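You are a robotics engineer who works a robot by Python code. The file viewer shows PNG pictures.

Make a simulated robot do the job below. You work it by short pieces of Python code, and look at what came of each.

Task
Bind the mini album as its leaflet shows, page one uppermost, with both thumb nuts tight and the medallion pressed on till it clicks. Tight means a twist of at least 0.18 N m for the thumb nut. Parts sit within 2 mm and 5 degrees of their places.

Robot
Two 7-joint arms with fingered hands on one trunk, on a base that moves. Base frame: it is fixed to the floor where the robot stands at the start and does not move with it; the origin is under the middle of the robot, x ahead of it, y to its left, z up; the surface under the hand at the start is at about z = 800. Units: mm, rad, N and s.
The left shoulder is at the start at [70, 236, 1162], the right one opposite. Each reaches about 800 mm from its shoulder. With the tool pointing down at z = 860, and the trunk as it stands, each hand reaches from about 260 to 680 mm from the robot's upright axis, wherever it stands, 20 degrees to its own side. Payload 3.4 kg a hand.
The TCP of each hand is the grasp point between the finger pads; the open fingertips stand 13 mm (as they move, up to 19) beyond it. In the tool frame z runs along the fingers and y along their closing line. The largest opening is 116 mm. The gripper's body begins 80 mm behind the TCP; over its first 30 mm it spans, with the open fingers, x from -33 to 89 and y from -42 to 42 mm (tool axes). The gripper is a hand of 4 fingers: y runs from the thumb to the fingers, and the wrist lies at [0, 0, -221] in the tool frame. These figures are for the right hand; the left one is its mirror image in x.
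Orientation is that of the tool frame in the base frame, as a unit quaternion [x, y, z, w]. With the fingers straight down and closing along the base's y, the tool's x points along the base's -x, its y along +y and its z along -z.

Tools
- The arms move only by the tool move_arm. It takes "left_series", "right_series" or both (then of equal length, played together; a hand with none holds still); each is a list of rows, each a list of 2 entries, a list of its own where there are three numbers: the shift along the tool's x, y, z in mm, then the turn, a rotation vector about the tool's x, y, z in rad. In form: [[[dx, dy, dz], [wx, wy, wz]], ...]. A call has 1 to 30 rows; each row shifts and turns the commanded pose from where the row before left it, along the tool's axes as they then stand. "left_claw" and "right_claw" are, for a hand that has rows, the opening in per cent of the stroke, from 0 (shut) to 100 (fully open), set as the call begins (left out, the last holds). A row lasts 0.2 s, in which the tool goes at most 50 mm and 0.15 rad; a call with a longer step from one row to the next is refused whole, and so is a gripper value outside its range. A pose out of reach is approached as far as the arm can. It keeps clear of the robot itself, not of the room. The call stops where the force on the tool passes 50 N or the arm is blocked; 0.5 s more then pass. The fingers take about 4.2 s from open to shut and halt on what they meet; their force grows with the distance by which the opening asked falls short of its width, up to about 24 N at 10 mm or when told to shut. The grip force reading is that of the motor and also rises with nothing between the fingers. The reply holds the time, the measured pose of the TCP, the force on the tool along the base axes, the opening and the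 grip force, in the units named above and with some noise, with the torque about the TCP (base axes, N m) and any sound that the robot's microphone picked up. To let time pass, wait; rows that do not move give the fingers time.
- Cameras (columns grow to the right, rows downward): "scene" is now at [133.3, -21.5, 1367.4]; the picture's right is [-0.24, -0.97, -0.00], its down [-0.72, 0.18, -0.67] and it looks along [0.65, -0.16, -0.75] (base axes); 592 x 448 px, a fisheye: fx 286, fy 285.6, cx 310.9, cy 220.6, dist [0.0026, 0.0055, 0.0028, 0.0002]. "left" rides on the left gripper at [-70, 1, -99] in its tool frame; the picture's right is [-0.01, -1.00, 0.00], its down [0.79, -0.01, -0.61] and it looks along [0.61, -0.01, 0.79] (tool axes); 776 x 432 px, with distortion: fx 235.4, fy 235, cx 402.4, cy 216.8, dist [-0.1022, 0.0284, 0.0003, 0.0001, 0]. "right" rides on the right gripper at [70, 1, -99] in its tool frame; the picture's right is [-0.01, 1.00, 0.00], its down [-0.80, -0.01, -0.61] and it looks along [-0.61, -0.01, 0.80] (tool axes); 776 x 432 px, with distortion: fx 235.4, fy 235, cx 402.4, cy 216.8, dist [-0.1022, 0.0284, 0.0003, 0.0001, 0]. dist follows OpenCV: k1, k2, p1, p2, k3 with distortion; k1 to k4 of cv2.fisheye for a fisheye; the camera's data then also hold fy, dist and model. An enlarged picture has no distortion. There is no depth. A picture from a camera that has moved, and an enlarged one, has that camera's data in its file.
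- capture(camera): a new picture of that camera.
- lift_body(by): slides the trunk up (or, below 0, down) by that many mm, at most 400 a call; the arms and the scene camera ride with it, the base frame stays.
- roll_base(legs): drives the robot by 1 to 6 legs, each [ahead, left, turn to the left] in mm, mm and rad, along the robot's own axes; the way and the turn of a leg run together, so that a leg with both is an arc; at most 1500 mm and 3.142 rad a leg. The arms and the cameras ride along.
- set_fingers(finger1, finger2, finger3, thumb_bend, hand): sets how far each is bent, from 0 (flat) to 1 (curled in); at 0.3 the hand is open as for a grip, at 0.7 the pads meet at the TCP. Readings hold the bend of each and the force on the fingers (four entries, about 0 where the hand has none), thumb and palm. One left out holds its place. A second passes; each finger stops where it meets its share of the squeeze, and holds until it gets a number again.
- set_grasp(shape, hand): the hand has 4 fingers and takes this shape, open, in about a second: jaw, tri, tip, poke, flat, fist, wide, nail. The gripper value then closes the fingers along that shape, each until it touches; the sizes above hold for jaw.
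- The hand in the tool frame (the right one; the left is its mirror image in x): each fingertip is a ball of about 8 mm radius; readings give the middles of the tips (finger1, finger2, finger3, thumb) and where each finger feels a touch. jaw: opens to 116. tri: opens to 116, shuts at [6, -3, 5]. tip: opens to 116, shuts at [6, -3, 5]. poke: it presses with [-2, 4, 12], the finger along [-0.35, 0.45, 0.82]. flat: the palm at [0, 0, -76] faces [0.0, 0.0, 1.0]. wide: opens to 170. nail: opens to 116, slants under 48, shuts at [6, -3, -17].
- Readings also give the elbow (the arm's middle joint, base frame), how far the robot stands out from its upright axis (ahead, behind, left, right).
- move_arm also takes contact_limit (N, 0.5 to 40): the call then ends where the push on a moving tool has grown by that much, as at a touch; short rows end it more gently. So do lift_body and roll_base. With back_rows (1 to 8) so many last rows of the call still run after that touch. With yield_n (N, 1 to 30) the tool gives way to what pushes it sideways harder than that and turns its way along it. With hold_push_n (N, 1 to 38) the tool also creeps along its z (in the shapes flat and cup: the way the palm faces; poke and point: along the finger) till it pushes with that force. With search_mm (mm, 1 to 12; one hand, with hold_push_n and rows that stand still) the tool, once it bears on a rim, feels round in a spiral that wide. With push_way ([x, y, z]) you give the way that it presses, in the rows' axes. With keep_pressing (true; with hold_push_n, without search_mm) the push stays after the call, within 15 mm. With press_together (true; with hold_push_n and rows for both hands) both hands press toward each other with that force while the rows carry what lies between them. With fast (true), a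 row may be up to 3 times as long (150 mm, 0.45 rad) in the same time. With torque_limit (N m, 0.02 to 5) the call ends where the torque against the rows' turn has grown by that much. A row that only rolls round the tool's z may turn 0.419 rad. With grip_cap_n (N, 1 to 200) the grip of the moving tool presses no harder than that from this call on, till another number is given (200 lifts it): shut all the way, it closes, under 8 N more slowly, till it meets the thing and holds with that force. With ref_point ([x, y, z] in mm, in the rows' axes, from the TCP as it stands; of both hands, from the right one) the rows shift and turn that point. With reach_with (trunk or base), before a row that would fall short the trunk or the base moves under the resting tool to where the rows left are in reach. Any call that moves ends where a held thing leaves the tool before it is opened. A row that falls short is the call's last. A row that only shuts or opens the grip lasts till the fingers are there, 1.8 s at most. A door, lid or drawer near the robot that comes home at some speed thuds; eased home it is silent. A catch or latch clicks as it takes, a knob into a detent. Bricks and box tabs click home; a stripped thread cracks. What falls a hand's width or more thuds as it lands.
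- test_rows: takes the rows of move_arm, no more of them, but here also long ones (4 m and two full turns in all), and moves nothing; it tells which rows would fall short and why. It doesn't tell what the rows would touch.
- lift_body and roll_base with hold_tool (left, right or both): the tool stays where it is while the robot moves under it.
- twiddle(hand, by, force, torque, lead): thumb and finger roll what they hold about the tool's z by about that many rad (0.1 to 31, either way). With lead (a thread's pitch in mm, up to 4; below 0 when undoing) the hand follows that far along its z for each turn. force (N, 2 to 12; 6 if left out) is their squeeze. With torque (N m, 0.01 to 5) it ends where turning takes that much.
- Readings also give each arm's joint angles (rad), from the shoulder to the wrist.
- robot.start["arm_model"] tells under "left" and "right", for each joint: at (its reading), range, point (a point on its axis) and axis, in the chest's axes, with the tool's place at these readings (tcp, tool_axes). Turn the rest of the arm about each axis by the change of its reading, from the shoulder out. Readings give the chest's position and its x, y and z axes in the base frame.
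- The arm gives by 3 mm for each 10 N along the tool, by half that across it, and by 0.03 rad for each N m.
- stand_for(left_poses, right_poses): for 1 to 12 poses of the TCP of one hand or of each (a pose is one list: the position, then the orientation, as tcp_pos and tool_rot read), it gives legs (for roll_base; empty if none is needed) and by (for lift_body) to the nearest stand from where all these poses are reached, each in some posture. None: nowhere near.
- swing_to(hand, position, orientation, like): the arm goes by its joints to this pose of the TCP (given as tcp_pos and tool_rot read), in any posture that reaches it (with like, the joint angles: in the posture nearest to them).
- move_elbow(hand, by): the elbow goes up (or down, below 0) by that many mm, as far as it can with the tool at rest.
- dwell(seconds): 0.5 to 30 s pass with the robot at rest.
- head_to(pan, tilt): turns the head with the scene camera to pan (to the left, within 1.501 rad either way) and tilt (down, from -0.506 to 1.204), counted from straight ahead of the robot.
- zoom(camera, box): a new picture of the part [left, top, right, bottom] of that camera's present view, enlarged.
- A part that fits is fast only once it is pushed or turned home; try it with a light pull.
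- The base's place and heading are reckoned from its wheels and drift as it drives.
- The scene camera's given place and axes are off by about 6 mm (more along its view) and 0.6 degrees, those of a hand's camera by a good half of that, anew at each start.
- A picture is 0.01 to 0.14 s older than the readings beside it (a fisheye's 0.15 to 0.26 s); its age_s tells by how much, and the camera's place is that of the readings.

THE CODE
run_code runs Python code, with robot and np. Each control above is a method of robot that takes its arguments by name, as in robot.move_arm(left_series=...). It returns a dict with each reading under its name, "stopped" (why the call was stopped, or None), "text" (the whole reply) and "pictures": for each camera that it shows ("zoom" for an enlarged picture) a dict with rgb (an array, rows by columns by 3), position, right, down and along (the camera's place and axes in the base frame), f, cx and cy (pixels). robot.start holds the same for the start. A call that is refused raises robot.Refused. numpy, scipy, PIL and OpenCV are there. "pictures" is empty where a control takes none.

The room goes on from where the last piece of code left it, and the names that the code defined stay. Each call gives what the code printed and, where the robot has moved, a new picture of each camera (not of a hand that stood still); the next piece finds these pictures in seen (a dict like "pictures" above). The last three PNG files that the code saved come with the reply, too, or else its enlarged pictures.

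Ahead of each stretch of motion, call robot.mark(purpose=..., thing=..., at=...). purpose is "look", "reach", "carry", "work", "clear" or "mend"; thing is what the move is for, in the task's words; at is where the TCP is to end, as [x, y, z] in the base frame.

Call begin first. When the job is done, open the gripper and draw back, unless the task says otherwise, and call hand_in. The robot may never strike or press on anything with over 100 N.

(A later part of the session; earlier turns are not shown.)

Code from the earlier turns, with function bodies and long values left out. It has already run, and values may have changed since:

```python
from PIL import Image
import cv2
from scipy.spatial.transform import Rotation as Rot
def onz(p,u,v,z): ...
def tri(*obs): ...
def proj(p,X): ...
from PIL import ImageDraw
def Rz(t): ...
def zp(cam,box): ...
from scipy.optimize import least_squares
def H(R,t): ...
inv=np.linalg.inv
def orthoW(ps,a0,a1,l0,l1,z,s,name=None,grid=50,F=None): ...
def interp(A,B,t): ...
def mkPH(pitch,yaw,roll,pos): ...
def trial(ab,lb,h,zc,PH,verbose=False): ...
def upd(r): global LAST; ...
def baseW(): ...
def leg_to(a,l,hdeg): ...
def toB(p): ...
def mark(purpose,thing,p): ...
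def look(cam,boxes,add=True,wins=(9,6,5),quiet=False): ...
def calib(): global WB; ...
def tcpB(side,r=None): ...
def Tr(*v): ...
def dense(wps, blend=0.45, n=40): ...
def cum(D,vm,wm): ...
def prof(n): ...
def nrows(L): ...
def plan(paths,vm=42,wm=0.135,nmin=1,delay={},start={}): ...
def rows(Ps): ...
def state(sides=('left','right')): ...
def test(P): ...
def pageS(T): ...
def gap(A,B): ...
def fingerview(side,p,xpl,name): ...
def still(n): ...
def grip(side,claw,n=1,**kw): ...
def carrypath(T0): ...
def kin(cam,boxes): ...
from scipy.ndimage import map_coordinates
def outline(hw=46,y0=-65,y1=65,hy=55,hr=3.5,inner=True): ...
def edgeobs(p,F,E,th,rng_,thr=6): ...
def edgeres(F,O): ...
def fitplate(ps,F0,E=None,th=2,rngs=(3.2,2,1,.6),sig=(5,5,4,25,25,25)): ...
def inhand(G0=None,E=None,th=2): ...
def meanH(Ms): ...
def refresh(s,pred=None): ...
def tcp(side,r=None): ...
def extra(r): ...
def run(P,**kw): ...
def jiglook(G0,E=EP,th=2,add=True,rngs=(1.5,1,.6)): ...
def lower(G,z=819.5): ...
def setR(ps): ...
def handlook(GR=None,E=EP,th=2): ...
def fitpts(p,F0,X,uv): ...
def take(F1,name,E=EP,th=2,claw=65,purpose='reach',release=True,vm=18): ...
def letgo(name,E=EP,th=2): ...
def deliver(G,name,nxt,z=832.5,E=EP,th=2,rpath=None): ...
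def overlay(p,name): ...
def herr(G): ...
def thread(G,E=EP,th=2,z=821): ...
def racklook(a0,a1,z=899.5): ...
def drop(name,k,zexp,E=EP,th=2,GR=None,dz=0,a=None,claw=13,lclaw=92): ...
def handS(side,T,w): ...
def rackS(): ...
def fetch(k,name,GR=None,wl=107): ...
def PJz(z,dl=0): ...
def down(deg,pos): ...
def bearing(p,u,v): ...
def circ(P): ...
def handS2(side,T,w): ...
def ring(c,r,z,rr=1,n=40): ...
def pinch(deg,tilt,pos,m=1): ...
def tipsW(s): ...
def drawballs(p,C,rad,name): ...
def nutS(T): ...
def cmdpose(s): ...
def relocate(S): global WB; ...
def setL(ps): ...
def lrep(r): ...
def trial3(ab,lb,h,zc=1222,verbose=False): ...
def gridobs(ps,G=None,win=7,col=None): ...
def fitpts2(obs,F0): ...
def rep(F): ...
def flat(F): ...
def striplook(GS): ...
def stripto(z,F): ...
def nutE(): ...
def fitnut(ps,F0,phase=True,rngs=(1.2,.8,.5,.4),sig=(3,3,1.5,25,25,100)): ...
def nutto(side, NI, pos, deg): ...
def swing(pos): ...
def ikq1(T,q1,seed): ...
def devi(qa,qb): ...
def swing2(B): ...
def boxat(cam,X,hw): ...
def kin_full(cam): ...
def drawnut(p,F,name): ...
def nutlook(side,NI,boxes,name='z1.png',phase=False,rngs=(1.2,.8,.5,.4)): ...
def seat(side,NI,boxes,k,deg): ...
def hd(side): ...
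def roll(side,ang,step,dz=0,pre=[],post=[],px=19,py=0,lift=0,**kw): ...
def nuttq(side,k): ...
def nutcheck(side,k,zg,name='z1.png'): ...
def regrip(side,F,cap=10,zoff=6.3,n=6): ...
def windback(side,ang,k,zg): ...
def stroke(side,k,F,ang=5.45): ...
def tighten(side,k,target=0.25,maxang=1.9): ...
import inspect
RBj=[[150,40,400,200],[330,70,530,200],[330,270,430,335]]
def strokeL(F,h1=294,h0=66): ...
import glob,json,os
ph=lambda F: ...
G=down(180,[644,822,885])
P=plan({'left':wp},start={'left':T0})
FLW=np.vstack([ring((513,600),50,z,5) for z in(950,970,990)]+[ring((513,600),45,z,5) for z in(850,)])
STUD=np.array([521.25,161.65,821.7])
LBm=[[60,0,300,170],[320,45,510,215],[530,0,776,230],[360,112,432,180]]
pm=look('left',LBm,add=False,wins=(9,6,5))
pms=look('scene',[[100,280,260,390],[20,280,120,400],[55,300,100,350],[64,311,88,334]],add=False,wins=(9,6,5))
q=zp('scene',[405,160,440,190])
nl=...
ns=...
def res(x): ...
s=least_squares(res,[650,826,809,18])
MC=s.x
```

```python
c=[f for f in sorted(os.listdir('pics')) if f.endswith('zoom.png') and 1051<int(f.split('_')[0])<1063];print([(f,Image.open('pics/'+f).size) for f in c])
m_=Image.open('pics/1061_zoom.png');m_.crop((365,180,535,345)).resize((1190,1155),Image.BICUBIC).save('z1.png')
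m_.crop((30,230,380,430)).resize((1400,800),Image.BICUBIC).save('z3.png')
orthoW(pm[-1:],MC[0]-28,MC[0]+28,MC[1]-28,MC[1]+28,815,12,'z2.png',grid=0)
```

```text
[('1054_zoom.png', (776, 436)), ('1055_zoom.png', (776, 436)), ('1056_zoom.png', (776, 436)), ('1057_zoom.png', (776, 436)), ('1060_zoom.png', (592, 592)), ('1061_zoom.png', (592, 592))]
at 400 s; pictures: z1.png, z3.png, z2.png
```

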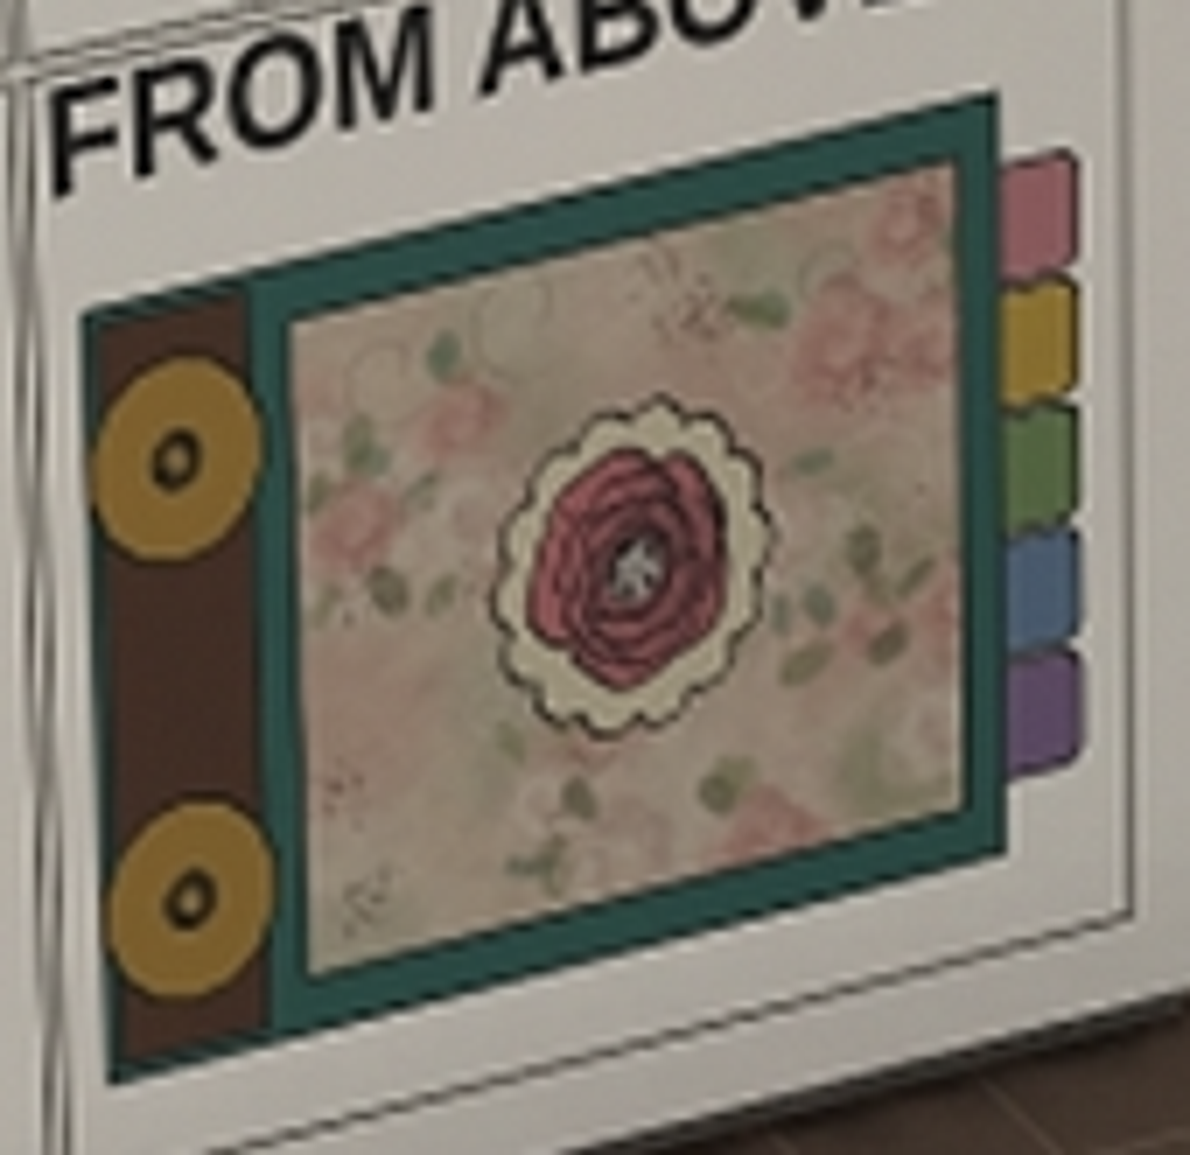

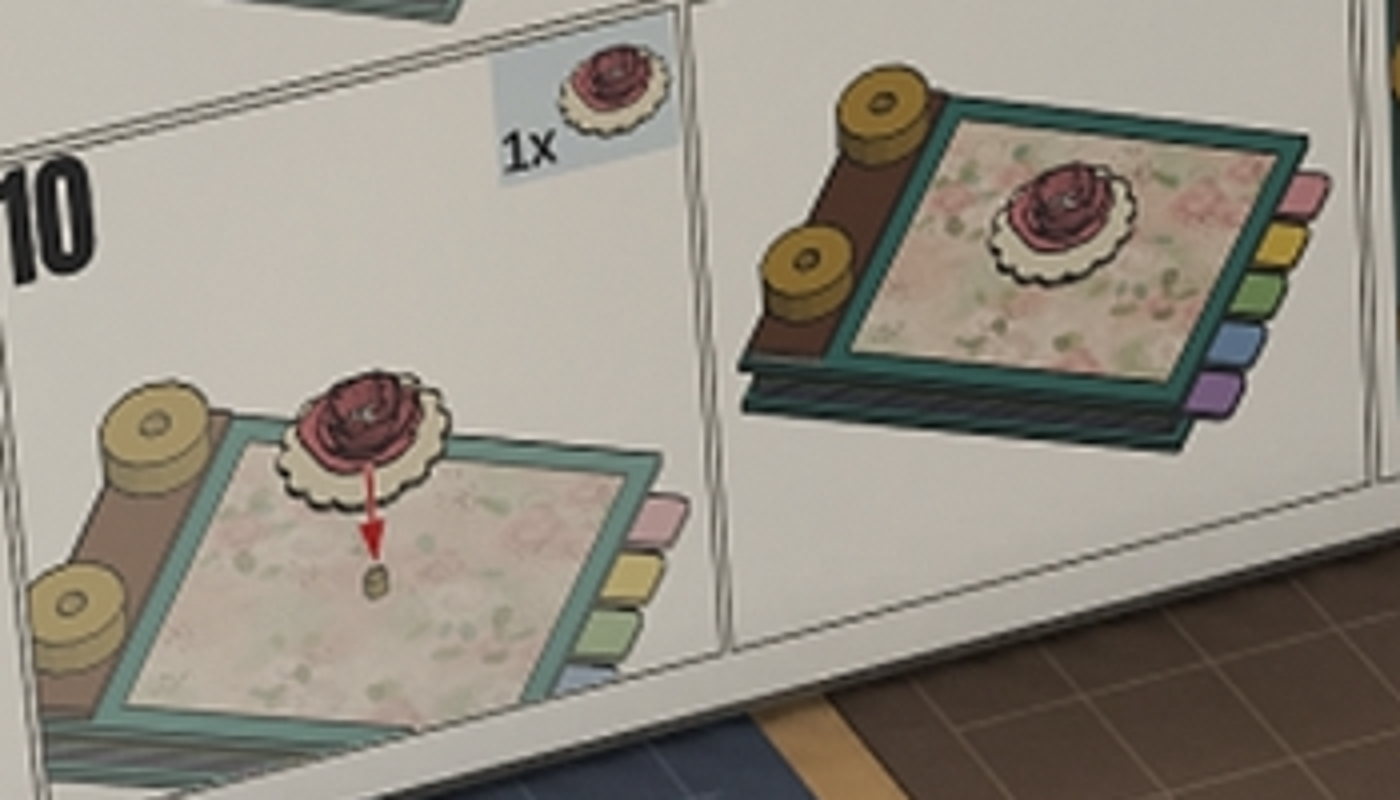

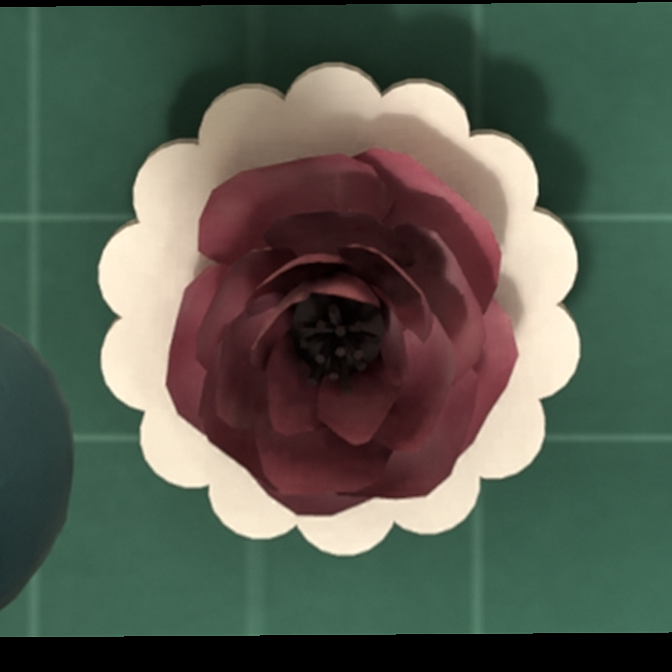

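```python
A_=np.asarray(m_.crop((365,180,535,345)).resize((1190,1155),Image.BICUBIC))
src=np.float32([(291,322),(953,163),(964,808),(306,978)]);hw,hh=49*12,41*12
dst=np.float32([(-hw,-hh),(hw,-hh),(hw,hh),(-hw,hh)])+336
Lf=cv2.warpPerspective(A_,cv2.getPerspectiveTransform(src,dst),(672,672),flags=cv2.INTER_CUBIC)
Re=np.asarray(orthoW(pm[-1:],MC[0]-28,MC[0]+28,MC[1]-28,MC[1]+28,814.5,12,None,grid=0))
def rprof(I,c):
    I=I.astype(float);red=(I[...,0]-I[...,1])/(I[...,0]+I[...,1]+1);th=np.radians(np.arange(360));rr=np.arange(10*12,18*12);out=[]
    for t in th:
        v=map_coordinates(red,[c[1]-rr*np.cos(t),c[0]-rr*np.sin(t)],order=1);out.append(rr[0]+(v>0.19).sum())
    return np.array(out)/12
def hp(x): f=np.fft.rfft(x);f[:3]=0;f[25:]=0;return np.fft.irfft(f)
a_,b_=hp(rprof(Lf,(336,336))),hp(rprof(Re,(336,336)))
cc=np.array([np.corrcoef(a_,np.roll(b_,k))[0,1] for k in range(360)]);pk=[k for k in range(360) if cc[k]>cc[k-1] and cc[k]>cc[(k+1)%360]];print(sorted([(round(cc[k],2),k) for k in pk])[::-1][:6])
k=int(np.argmax(cc));o=Image.new('RGB',(1344,672));o.paste(Image.fromarray(Lf),(0,0));o.paste(Image.fromarray(Re).rotate(k,Image.BICUBIC),(672,0));o.save('z1.png')
```

```text
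[(np.float64(0.8), 64), (np.float64(0.53), 202), (np.float64(0.51), 350), (np.float64(0.4), 132), (np.float64(0.35), 282)]
at 400 s; pictures: z1.png
```

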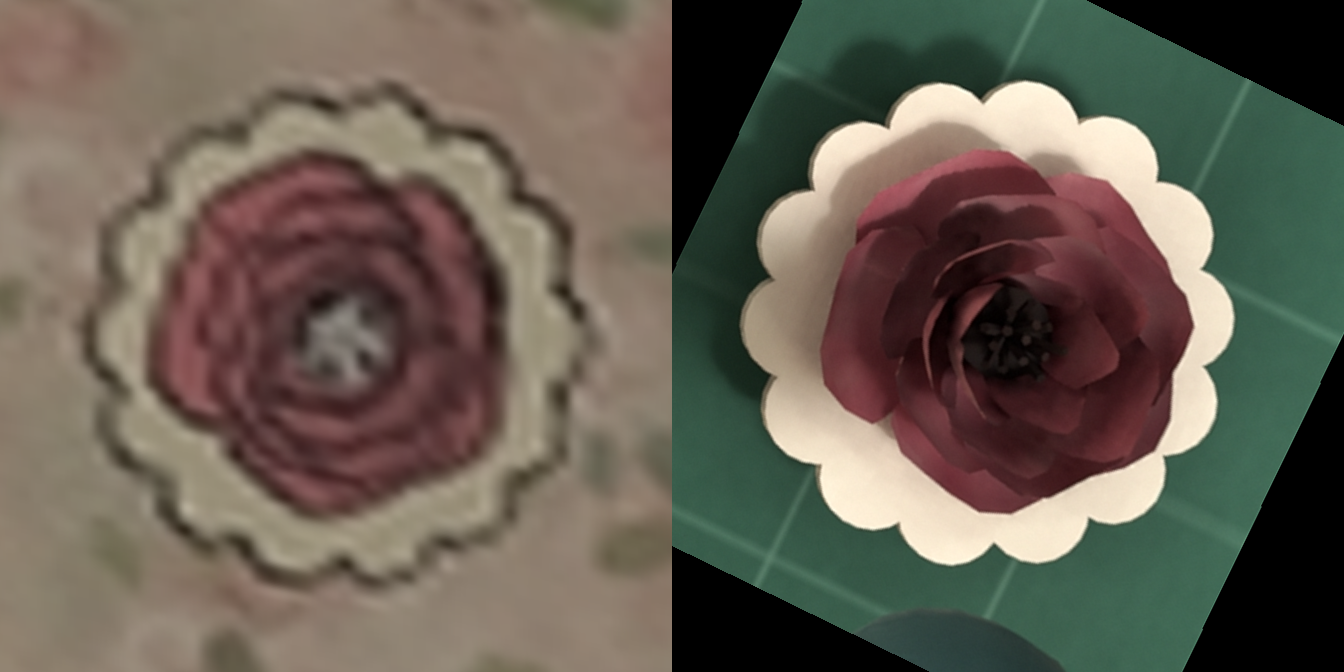

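```python
EM=np.array([[*(16.25*np.array([np.cos(a),np.sin(a)])+4.8*np.array([np.cos(a+b),np.sin(a+b)])),np.cos(a+b),np.sin(a+b),0] for a in (np.arange(14)+.5)*2*np.pi/14 for b in np.radians(np.arange(-45,46,15))])
def fitmed(ps,F0,sig=(3,3,1.5,15,15,40),rngs=(1.8,1.2,.7,.4)): return fitplate(ps,F0,EM,1.2,rngs=rngs,sig=sig)
def drawmed(p,F,name):
    im=Image.fromarray(np.asarray(p['rgb']).astype(np.uint8));d=ImageDraw.Draw(im)
    for u,v in proj(p,np.c_[EM[:,:2],.6+0*EM[:,0]]@F[:3,:3].T+F[:3,3]): d.ellipse([u-1,v-1,u+1,v+1],fill=(0,200,255))
    t=np.linspace(0,2*np.pi,16,endpoint=False)
    for u,v in proj(p,np.c_[2.5*np.cos(t),2.5*np.sin(t),-8.6+0*t]@F[:3,:3].T+F[:3,3]): d.ellipse([u-.7,v-.7,u+.7,v+.7],fill=(0,255,0))
    for u,v in proj(p,STUD+1.5*np.c_[np.cos(t),np.sin(t),0*t]): d.ellipse([u-.7,v-.7,u+.7,v+.7],fill=(255,255,0))
    im.save(name)
FM=fitmed([pm[-1],pms[-1]],H(Rz(np.radians(168.7)),[MC[0],MC[1],808.6]),sig=(3,3,1.5,1,1,40));print(FM[:3,3],np.degrees(np.arctan2(FM[1,0],FM[0,0])))
G=down(168.7,[*FM[:2,3],816.0]);mark('reach','medallion',G[:3,3])
P=plan({'left':[Tr(0,0,30)@G,Tr(0,0,12)@G]},vm=16,start={'left':cmdpose('left')});r=run(P,left_claw=36)
LBm2=[[0,0,250,150],[240,20,570,250],[590,0,776,230],[345,135,465,250]]
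pm2=look('left',LBm2,add=False,wins=(7,5,4));setL(pm2);F=fitmed(pm2[-1:],FM,sig=(3,3,1.5,1,1,40));print(F[:3,3],(inv(tcp('left'))@F)[:3,3]);drawmed(pm2[-1],F,'z1.png');print(tipsW('left'))
```

```text
plate fit n 193 inl 187 med 0.065 d [ 0.09  0.02  0.03  0.13 -0.06  0.07]
[644.88 828.09 808.63] 168.77442737277366
left 6 rows; err [ 0.19 -0.05  0.03  0.1   0.02  0.19]
left pos [644.69 828.07 827.97] z [-0. -0. -1.] x [-0.98  0.2   0.  ] w 42.0 gf 0.0 F [ 0.05  0.13 -0.2 ] ff [0.0, 0.0, 0.1, 0.0, 0.0, 0.0] q [ 1.28  1.18 -1.79  0.95 -1.36  1.11 -1.93]
left 85 0.099 dpos [-1.76 -0.14 -0.77] drot [ 0.1   0.01 -0.14]
plate fit n 98 inl 94 med 0.033 d [-0.03 -0.04  0.1  -0.04  0.03  0.09]
[644.92 828.12 808.73] [-1.13  0.8  18.34]
[[667.98 851.82 822.01]
 [631.3  859.61 821.06]
 [618.49 801.91 822.33]
 [656.47 795.48 822.27]]
at 402 s; pictures: scene, left, z1.png
```

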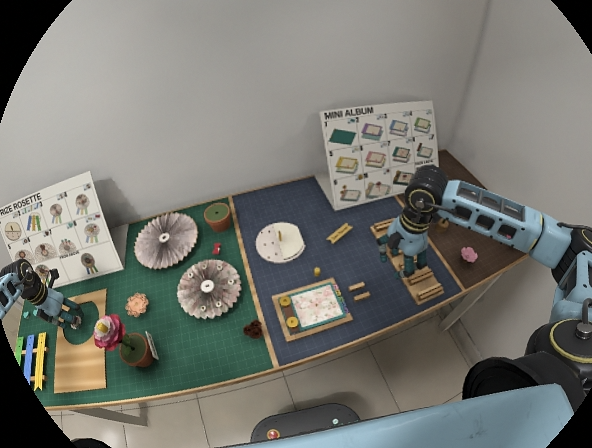

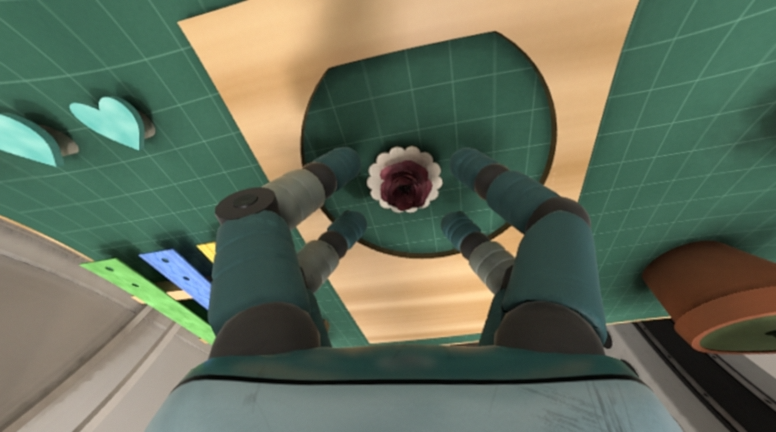

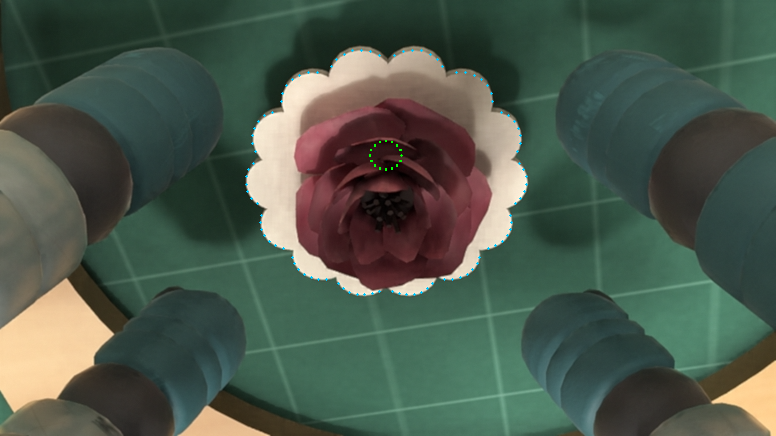

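```python
FM=F.copy();G=down(168.7,[*FM[:2,3],814.7]);T0=cmdpose('left');print(T0[:3,3],tcp('left')[:3,3])
P=plan({'left':[G]},vm=5,start={'left':interp(T0,tcp('left'),.3)});r=run(P,contact_limit=2.5)
LBm2=[[0,0,250,150],[240,20,570,250],[590,0,776,230],[345,145,465,260]]
pm2=look('left',LBm2,add=False,wins=(7,5,4));setL(pm2);F=fitmed(pm2[-1:],FM,sig=(3,3,1.5,1,1,40));print(F[:3,3],(inv(tcp('left'))@F)[:3,3]);drawmed(pm2[-1],F,'z1.png');print(tipsW('left'))
```

```text
[644.91 828.7  828.37] [643.64 827.61 827.07]
left 5 rows; err [-0.76  0.8  -0.11  0.1  -0.   -0.08]
left pos [645.82 828.76 814.81] z [-0. -0. -1.] x [-0.98  0.19 -0.  ] w 42.0 gf 0.0 F [-0.21  0.9  -0.6 ] ff [0.0, 0.0, 0.0, 0.1, 0.0, 0.1] q [ 1.25  1.14 -1.79  0.89 -1.34  1.09 -1.95]
left 66 0.095 dpos [-1.61 -0.63 -0.72] drot [-0.05  0.07 -0.15]
plate fit n 97 inl 87 med 0.07 d [-0.41 -0.01  0.02  0.01 -1.61 -0.07]
[645.32 828.05 808.75] [-0.31 -0.58  5.42]
[[669.25 853.12 809.07]
 [632.5  860.58 808.15]
 [620.22 802.76 809.48]
 [658.26 796.68 809.39]]
at 403 s; pictures: scene, left, z1.png
```

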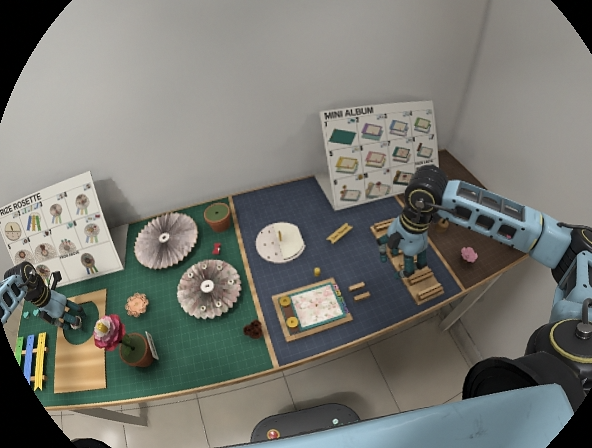

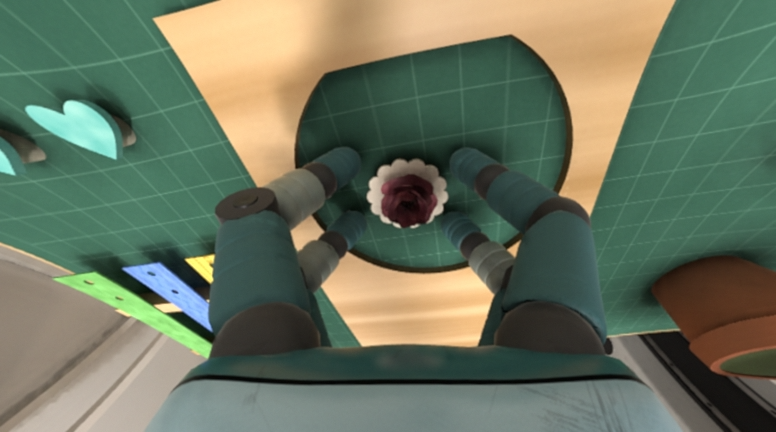

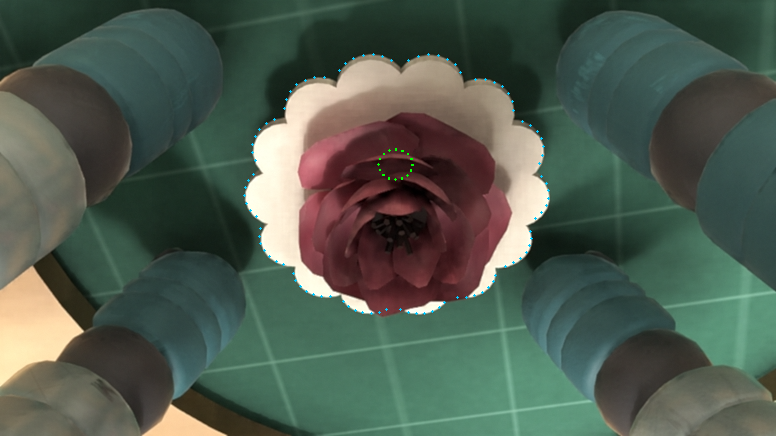

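```python
r=grip('left',14,6,grip_cap_n=8)
pm2=look('left',LBm2,add=False,wins=(7,5,4));setL(pm2);F=fitmed(pm2[-1:],FM,sig=(3,3,1.5,3,3,40));print(F[:3,3],(inv(tcp('left'))@F)[:3,3]);drawmed(pm2[-1],F,'z1.png')
```

```text
left pos [645.14 828.7  814.17] z [-0. -0. -1.] x [-0.98  0.19 -0.  ] w 23.2 gf 7.7 F [0.86 0.52 5.  ] ff [6.4, 5.4, 6.0, 0.0, 3.8, 0.0] q [ 1.25  1.14 -1.79  0.89 -1.34  1.09 -1.95]
[[-19.2, 16.1, 3.9], [19.3, 15.7, 2.7], [19.0, -17.5, 2.7], [-18.5, -15.7, 3.2]]
>> left_touch: [[-15.2, 12.0, 4.2], [14.1, 11.7, 4.0], [16.2, -13.4, 6.7], [-16.2, -13.5, 7.6]]
left 67 0.095 dpos [-0.94 -0.46  0.49] drot [-0.02  0.05 -0.04]
plate fit n 69 inl 60 med 0.088 d [-0.7   0.02  1.64 -8.96 -3.3  -5.36]
[645.61 827.97 810.37] [-0.32 -0.17  5.83]
at 405 s; pictures: scene, left, z1.png
```

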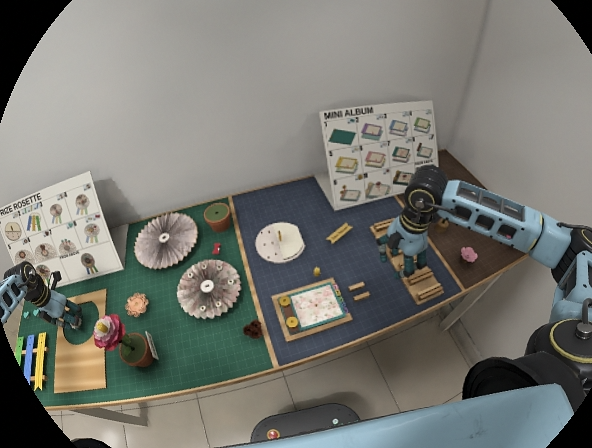

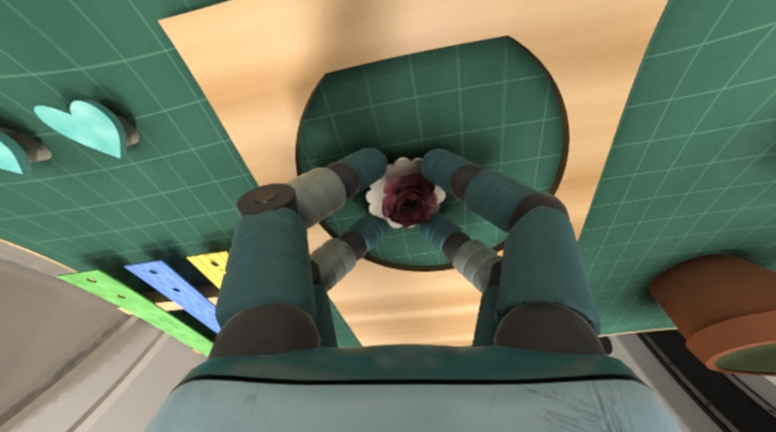

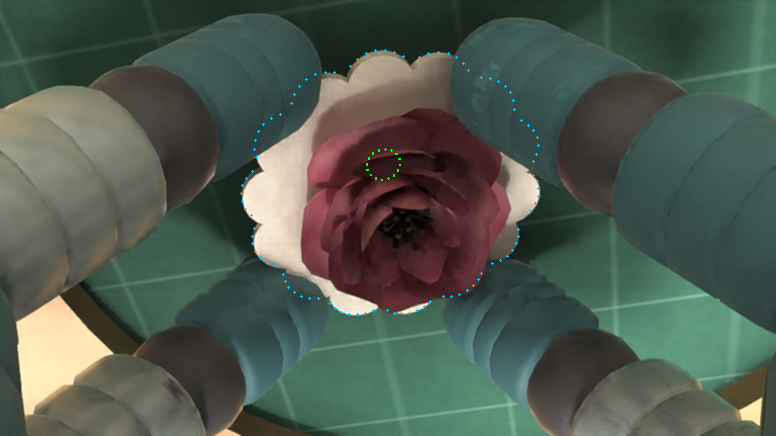

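```python
mark('mend','medallion',G[:3,3])
r=grip('left',27,1)
r=upd(robot.move_arm(left_series=still(4),hold_push_n=3));extra(r);print(r['left_fingertips'])
pm2=look('left',LBm2,add=False,wins=(7,5,4));setL(pm2);state(['left']);F=fitmed(pm2[-1:],FM,sig=(3,3,.3,.2,.2,60));print(F[:3,3],(inv(tcp('left'))@F)[:3,3]);drawmed(pm2[-1],F,'z1.png');print(tipsW('left'))
```

```text
left pos [645.33 828.23 816.2 ] z [ 0. -0. -1.] x [-0.98  0.19 -0.  ] w 31.7 gf 0.0 F [ 0.39 -0.59  0.8 ] ff [0.0, 0.1, 0.0, 0.0, 0.0, 0.0] q [ 1.25  1.14 -1.79  0.9  -1.34  1.09 -1.95]
[[-18.9, 24.5, 4.2], [18.3, 23.9, 4.9], [18.8, -25.0, 5.6], [-17.6, -23.7, 5.3]]
>> left_touch: [-, [17.9, 26.0, 13.8], [17.9, -25.3, 14.1], [-20.8, -25.9, 13.7]]
[[-18.9, 24.5, 4.2], [18.3, 23.9, 4.9], [19.2, -23.8, 4.8], [-17.6, -23.7, 5.3]]
left 63 0.098 dpos [-2.51  0.68 -1.59] drot [ 0.11  0.04 -0.03]
left pos [645.31 828.26 813.51] z [ 0. -0. -1.] x [-0.98  0.19 -0.  ] w 31.8 gf 0.1 F [1.35 0.42 4.8 ] ff [0.0, 2.6, 1.1, 0.0, 0.6, 0.0] q [ 1.24  1.13 -1.79  0.88 -1.34  1.09 -1.95]
plate fit n 49 inl 40 med 0.146 d [-0.69 -1.52 -0.25 -0.    0.    2.5 ]
[645.89 829.47 808.48] [-0.34  1.31  5.03]
[[668.54 848.7  809.28]
 [631.91 855.21 808.56]
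 [621.92 808.56 808.74]
 [658.06 801.63 808.25]]
at 408 s; pictures: scene, left, z1.png
```

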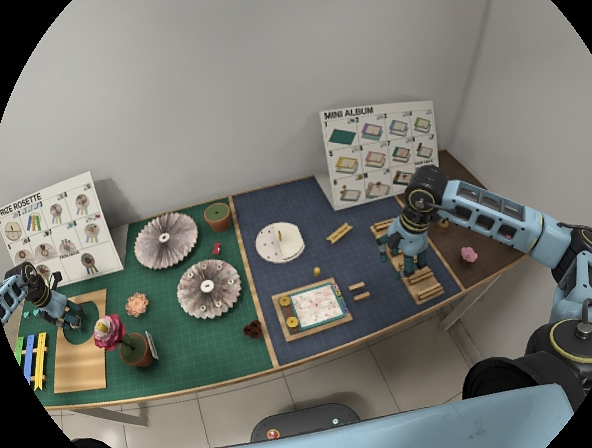

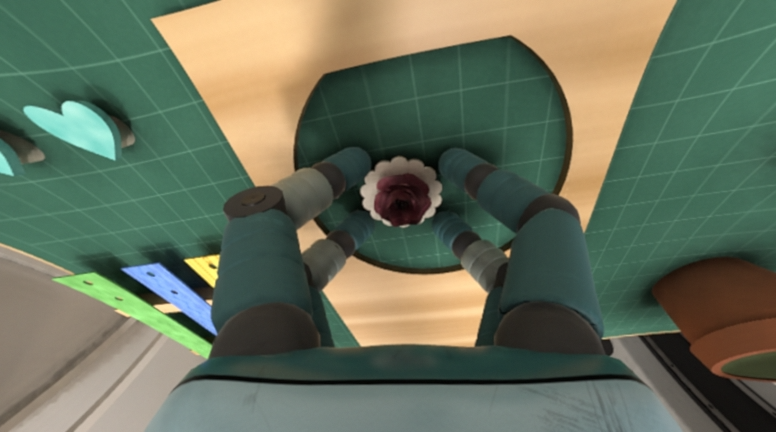

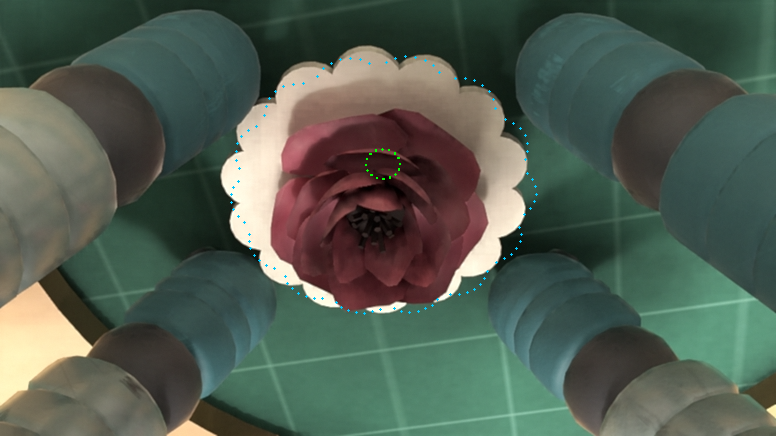

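```python
def medmask(p):
    I=np.asarray(p['rgb']).astype(float);return I
def fitmed2(ps,F0,sig=(3,3,1.5,3,3,60),srch=4):
    # coarse search on shift and phase: bright inside, dark outside
    p=ps[0];g=cv2.GaussianBlur(np.asarray(p['rgb']).astype(np.float32)[...,0],(0,0),1.5);best=(-1e9,)
    Pi=np.c_[EM[:,:2]-.6*EM[:,2:4],.6+0*EM[:,0]];Po=np.c_[EM[:,:2]+.6*EM[:,2:4],.6+0*EM[:,0]]
    for dx in np.arange(-srch,srch+.1,.5):
        for dy in np.arange(-srch,srch+.1,.5):
            for a in np.arange(-12,13,2):
                F=F0@H(Rz(np.radians(a)),[dx,dy,0]);s=0
                for X_,sg in((Pi,1),(Po,-1)):
                    uv=proj(p,X_@F[:3,:3].T+F[:3,3]);s+=sg*map_coordinates(g,[uv[:,1],uv[:,0]],order=1).sum()
                if s>best[0]: best=(s,F,dx,dy,a)
    print('coarse',best[2:]);return fitmed(ps,best[1],sig=sig,rngs=(.9,.6,.4))
FM=fitmed2(pm2[-1:],FM,sig=(3,3,.3,.2,.2,60));yaw=lambda F:round(np.degrees(np.arctan2(F[1,0],F[0,0]))%360,1);print(FM[:3,3],yaw(FM),(inv(tcp('left'))@FM)[:3,3])
r=grip('left',15,5,grip_cap_n=5,hold_push_n=3)
pm2=look('left',LBm2,add=False,wins=(7,5,4));setL(pm2);state(['left']);F=fitmed2(pm2[-1:],FM);print(F[:3,3],yaw(F),F[:2,2]*57.3,(inv(tcp('left'))@F)[:3,3]);drawmed(pm2[-1],F,'z1.png')
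```

```text
coarse (np.float64(-1.5), np.float64(-2.5), np.int64(-8))
plate fit n 97 inl 95 med 0.037 d [ 0.22 -0.17  0.04 -0.    0.   -0.68]
[646.73 830.52 808.77] 160.2 [-0.96  2.49  4.74]
left pos [645.31 828.26 813.51] z [ 0. -0. -1.] x [-0.98  0.19 -0.  ] w 21.6 gf 4.7 F [-0.89  0.24  1.8 ] ff [4.5, 4.3, 5.2, 0.0, 4.4, 0.0] q [ 1.24  1.13 -1.79  0.88 -1.34  1.09 -1.95]
[[-19.4, 17.9, 4.4], [19.1, 18.8, 4.3], [19.0, -16.9, 3.5], [-18.9, -16.7, 4.3]]
>> left_touch: [[-14.3, 13.7, 4.4], [14.7, 16.2, 6.5], [14.3, -13.5, 6.5], [-15.0, -13.6, 6.5]]
left 62 0.097 dpos [-1.22 -0.49 -0.64] drot [-0.04  0.1  -0.15]
left pos [645.23 828.64 813.02] z [-0.  0. -1.] x [-0.98  0.19  0.  ] w 21.6 gf 4.7 F [-0.89  0.24  1.8 ] ff [4.5, 4.3, 5.2, 0.0, 4.4, 0.0] q [ 1.24  1.13 -1.79  0.88 -1.34  1.09 -1.95]
coarse (np.float64(1.5), np.float64(0.5), np.int64(0))
plate fit n 72 inl 65 med 0.091 d [-0.51 -0.24  0.19 -0.01 -1.84 -0.9 ]
[645.71 830.61 808.96] 159.3 [ 1.78 -0.56] [-0.1   2.02  4.06]
at 410 s; pictures: scene, left, z1.png
```

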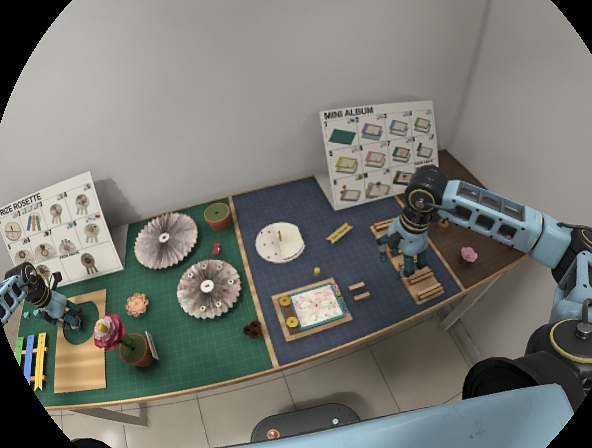

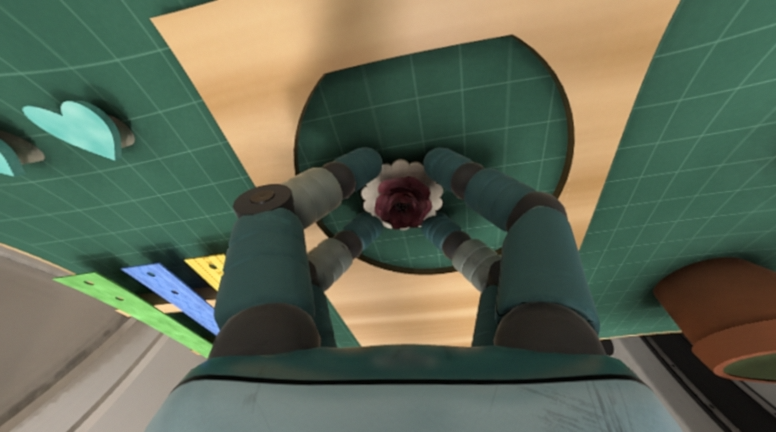

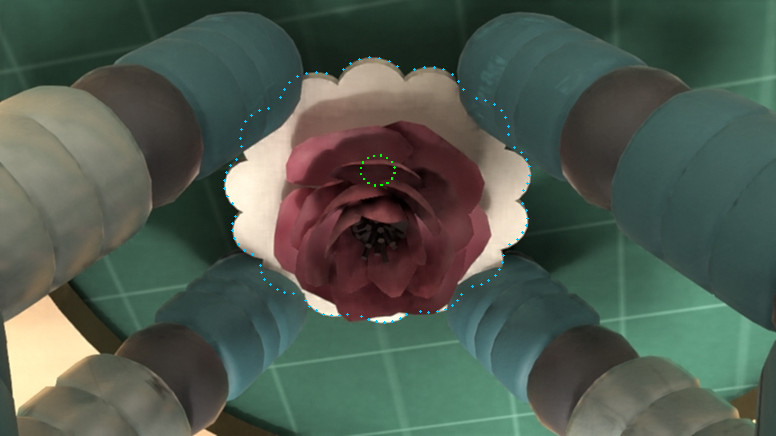

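```python
MI=inv(tcp('left'))@F;mark('carry','medallion',[*STUD[:2],829])
r=upd(robot.move_arm(left_series=[[[0,0,-4],[0,0,0]],[[0,0,-8],[0,0,0]],[[0,0,-8],[0,0,0]]]));extra(r);print(r['left_fingertips'])
def medlook(boxes,MI,name='z1.png',srch=1):
    global pmx
    ps=look('left',boxes,add=False,wins=(7,5,4));setL(ps);pmx=ps[-1];F=fitmed2(ps[-1:],tcp('left')@MI,srch=srch);MI=inv(tcp('left'))@F
    print('med',F[:3,3],'yaw',yaw(F),'tilt',F[:2,2]*57.3,'in tool',MI[:3,3],MI[:2,2]*57.3,'socket',(F@[0,0,-8.6,1])[:3]);drawmed(ps[-1],F,name);return F,MI
F,MI=medlook(LBm2,MI);state(['left'])
pms=look('scene',[[100,280,260,390],[20,280,120,400],[55,300,100,350],[60,309,84,332]],add=False,wins=(9,6,5));drawmed(pms[-1],F,'z2.png')
```

```text
>> left_touch: [[-13.9, 14.0, 3.8], [14.1, 14.5, 4.3], [14.6, -13.3, 4.2], [-13.7, -11.5, 4.3]]
[[-19.4, 17.9, 4.4], [19.1, 18.8, 4.3], [19.0, -16.9, 3.5], [-18.9, -16.7, 4.3]]
left 86 0.094 dpos [-0.65  0.68  0.15] drot [ 0.07  0.02 -0.03]
coarse (np.float64(0.0), np.float64(0.0), np.int64(0))
plate fit n 72 inl 64 med 0.081 d [-0.02 -0.03  0.05  0.43  0.09 -0.19]
med [646.32 831.01 826.84] yaw 159.1 tilt [ 1.78 -0.19] in tool [-0.12  2.05  4.01] [-1.72  0.21] socket [646.06 831.04 818.24]
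left pos [645.81 829.02 830.85] z [-0.  0. -1.] x [-0.98  0.19  0.  ] w 21.6 gf 5.2 F [-0.18 -0.31  0.4 ] ff [4.3, 3.6, 4.4, 0.0, 3.4, 0.1] q [ 1.29  1.17 -1.78  0.94 -1.37  1.12 -1.92]
scene 540 0.307 dpos [-1.68  0.04 -0.03] drot [ 0.08 -0.07 -0.07]
at 411 s; pictures: scene, left, z1.png, z2.png
```

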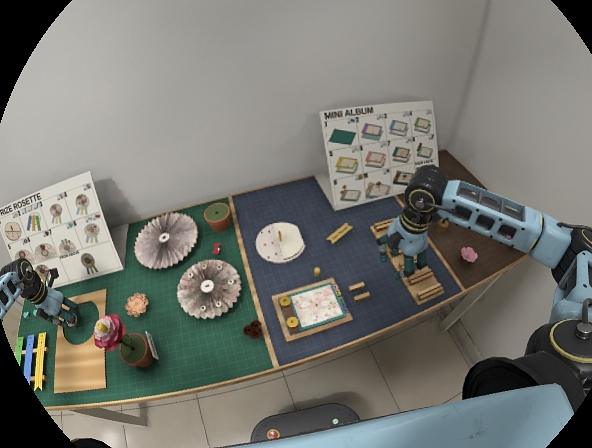

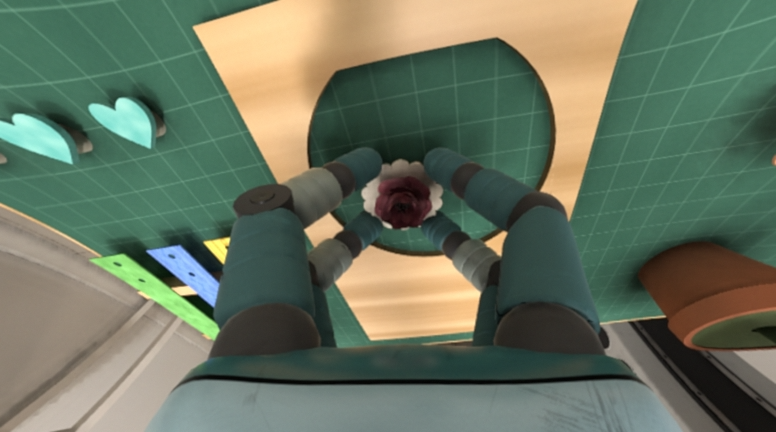

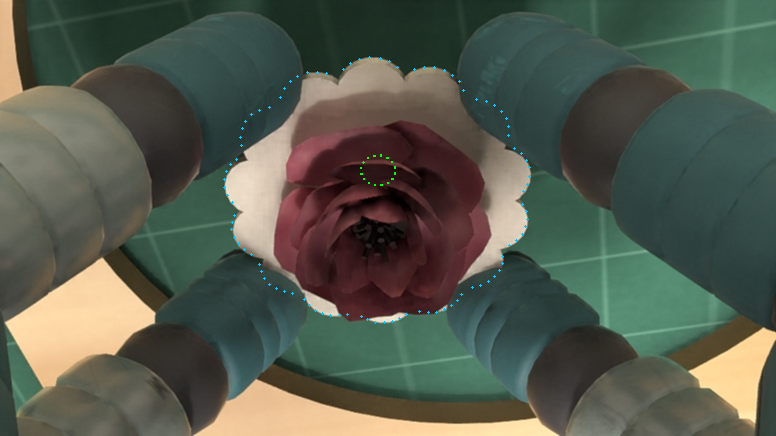

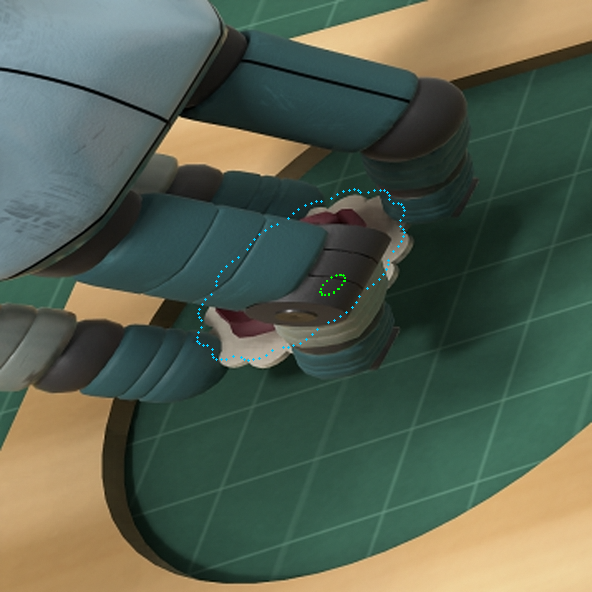

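```python
MI=H(Rot.from_rotvec(np.cross(MI[:3,2],[0,0,-1])*.9).as_matrix()@MI[:3,:3],MI[:3,3]+[.3,0,.1])
def medto(pos,yw=230.9): return H(Rz(np.radians(yw)),pos)@inv(MI)
G=medto([*STUD[:2],835.0]);T0=cmdpose('left')
wp=[down(170,[652,810,875]),down(175,[668,700,910]),down(185,[668,560,915]),down(205,[622,410,915]),down(230,[548,235,900]),Tr(2,6,28)@G,Tr(0,0,10)@G,G]
P=plan({'left':wp},vm=36,start={'left':T0});test(P);print(len(P['left']),min(gap(handS2('left',T,25),FLW) for T in P['left']),min(gap(handS2('left',T,25),handS2('right',tcp('right'),36)) for T in P['left']))
r=run(P)
```

```text
every row is in reach
left fingertips at the last pose, as now bent (base frame): [[546.0, -49.0, 833.0], [514.0, -70.0, 833.0], [535.0, -99.0, 833.0], [566.0, -77.0, 833.0]]
24 55.567558610193856 104.54371511960034
left 23 rows; err [-0.51  0.64  0.39  0.1  -0.01  0.17]
left pos [522.81 161.55 838.73] z [ 0.  0. -1.] x [-0.49 -0.87 -0.  ] w 21.3 gf 4.4 F [ 0.66 -0.46  0.1 ] ff [4.5, 3.0, 4.3, 0.0, 3.0, 0.0] q [ 1.31 -0.08 -1.8   1.29 -1.78  1.31  1.02]
>> left_touch: [[-13.8, 14.2, 4.6], [14.1, 15.6, 4.5], [14.2, -12.1, 4.0], [-14.1, -12.3, 4.4]]
at 417 s; pictures: scene, left, 1400_zoom.png
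```

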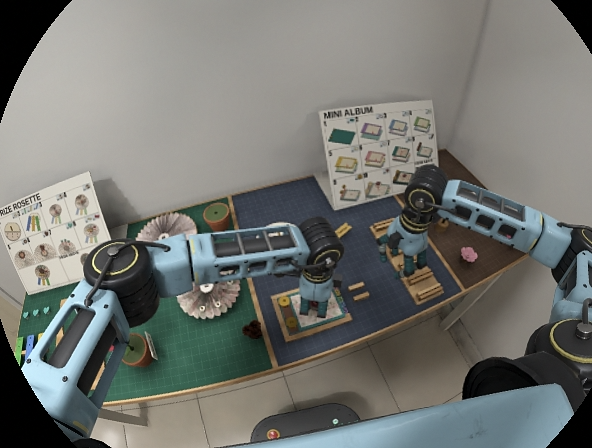

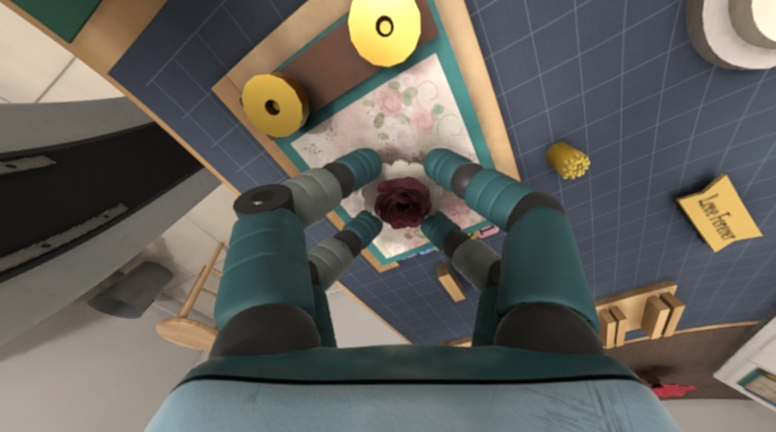

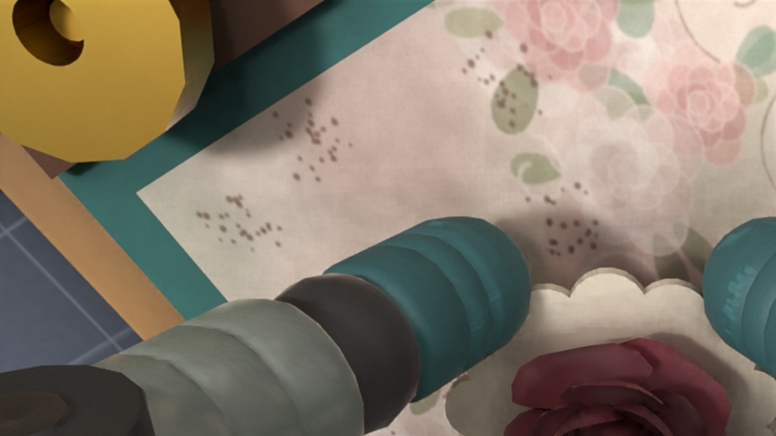

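```python
LBs=[[110,0,320,190],[460,0,700,170],[560,70,776,320],[345,145,465,260]]
ps=look('left',LBs,add=False,wins=(7,5,4));setL(ps);F=tcp('left')@MI;print(F[:3,3],yaw(F),F[:2,2]*57.3,STUD);drawmed(ps[-1],F,'z1.png')
Ff=fitmed(ps[-1:],F,sig=(3,3,1.5,3,3,60),rngs=(.7,.5,.4));print(Ff[:3,3],Ff[:2,2]*57.3)
pr=look('right',RBj[:2]+[[345,265,405,320]],add=False,wins=(7,5,4));drawmed(pr[-1],F,'z2.png');Image.open('z2.png').rotate(180).resize((1552,872),Image.LANCZOS).save('z2.png');print(cmdpose('left')[:3,3],tcp('left')[:3,3])
```

```text
left 135 0.079 dpos [-1.05 -1.02 -0.6 ] drot [ 0.03  0.01 -0.01]
[520.52 162.53 833.3 ] 230.6 [-0.23  0.04] [521.25 161.65 821.7 ]
plate fit n 77 inl 59 med 0.057 d [ 0.3  -0.02 -0.38  0.51  0.48  0.1 ]
[520.32 162.31 832.92] [-0.92 -0.01]
right 83 0.07 dpos [ 0.68  1.81 -0.48] drot [ 0.06  0.09 -0.09]
[522.38 160.61 837.28] [522.38 161.66 837.42]
at 417 s; pictures: scene, z1.png, z2.png
```

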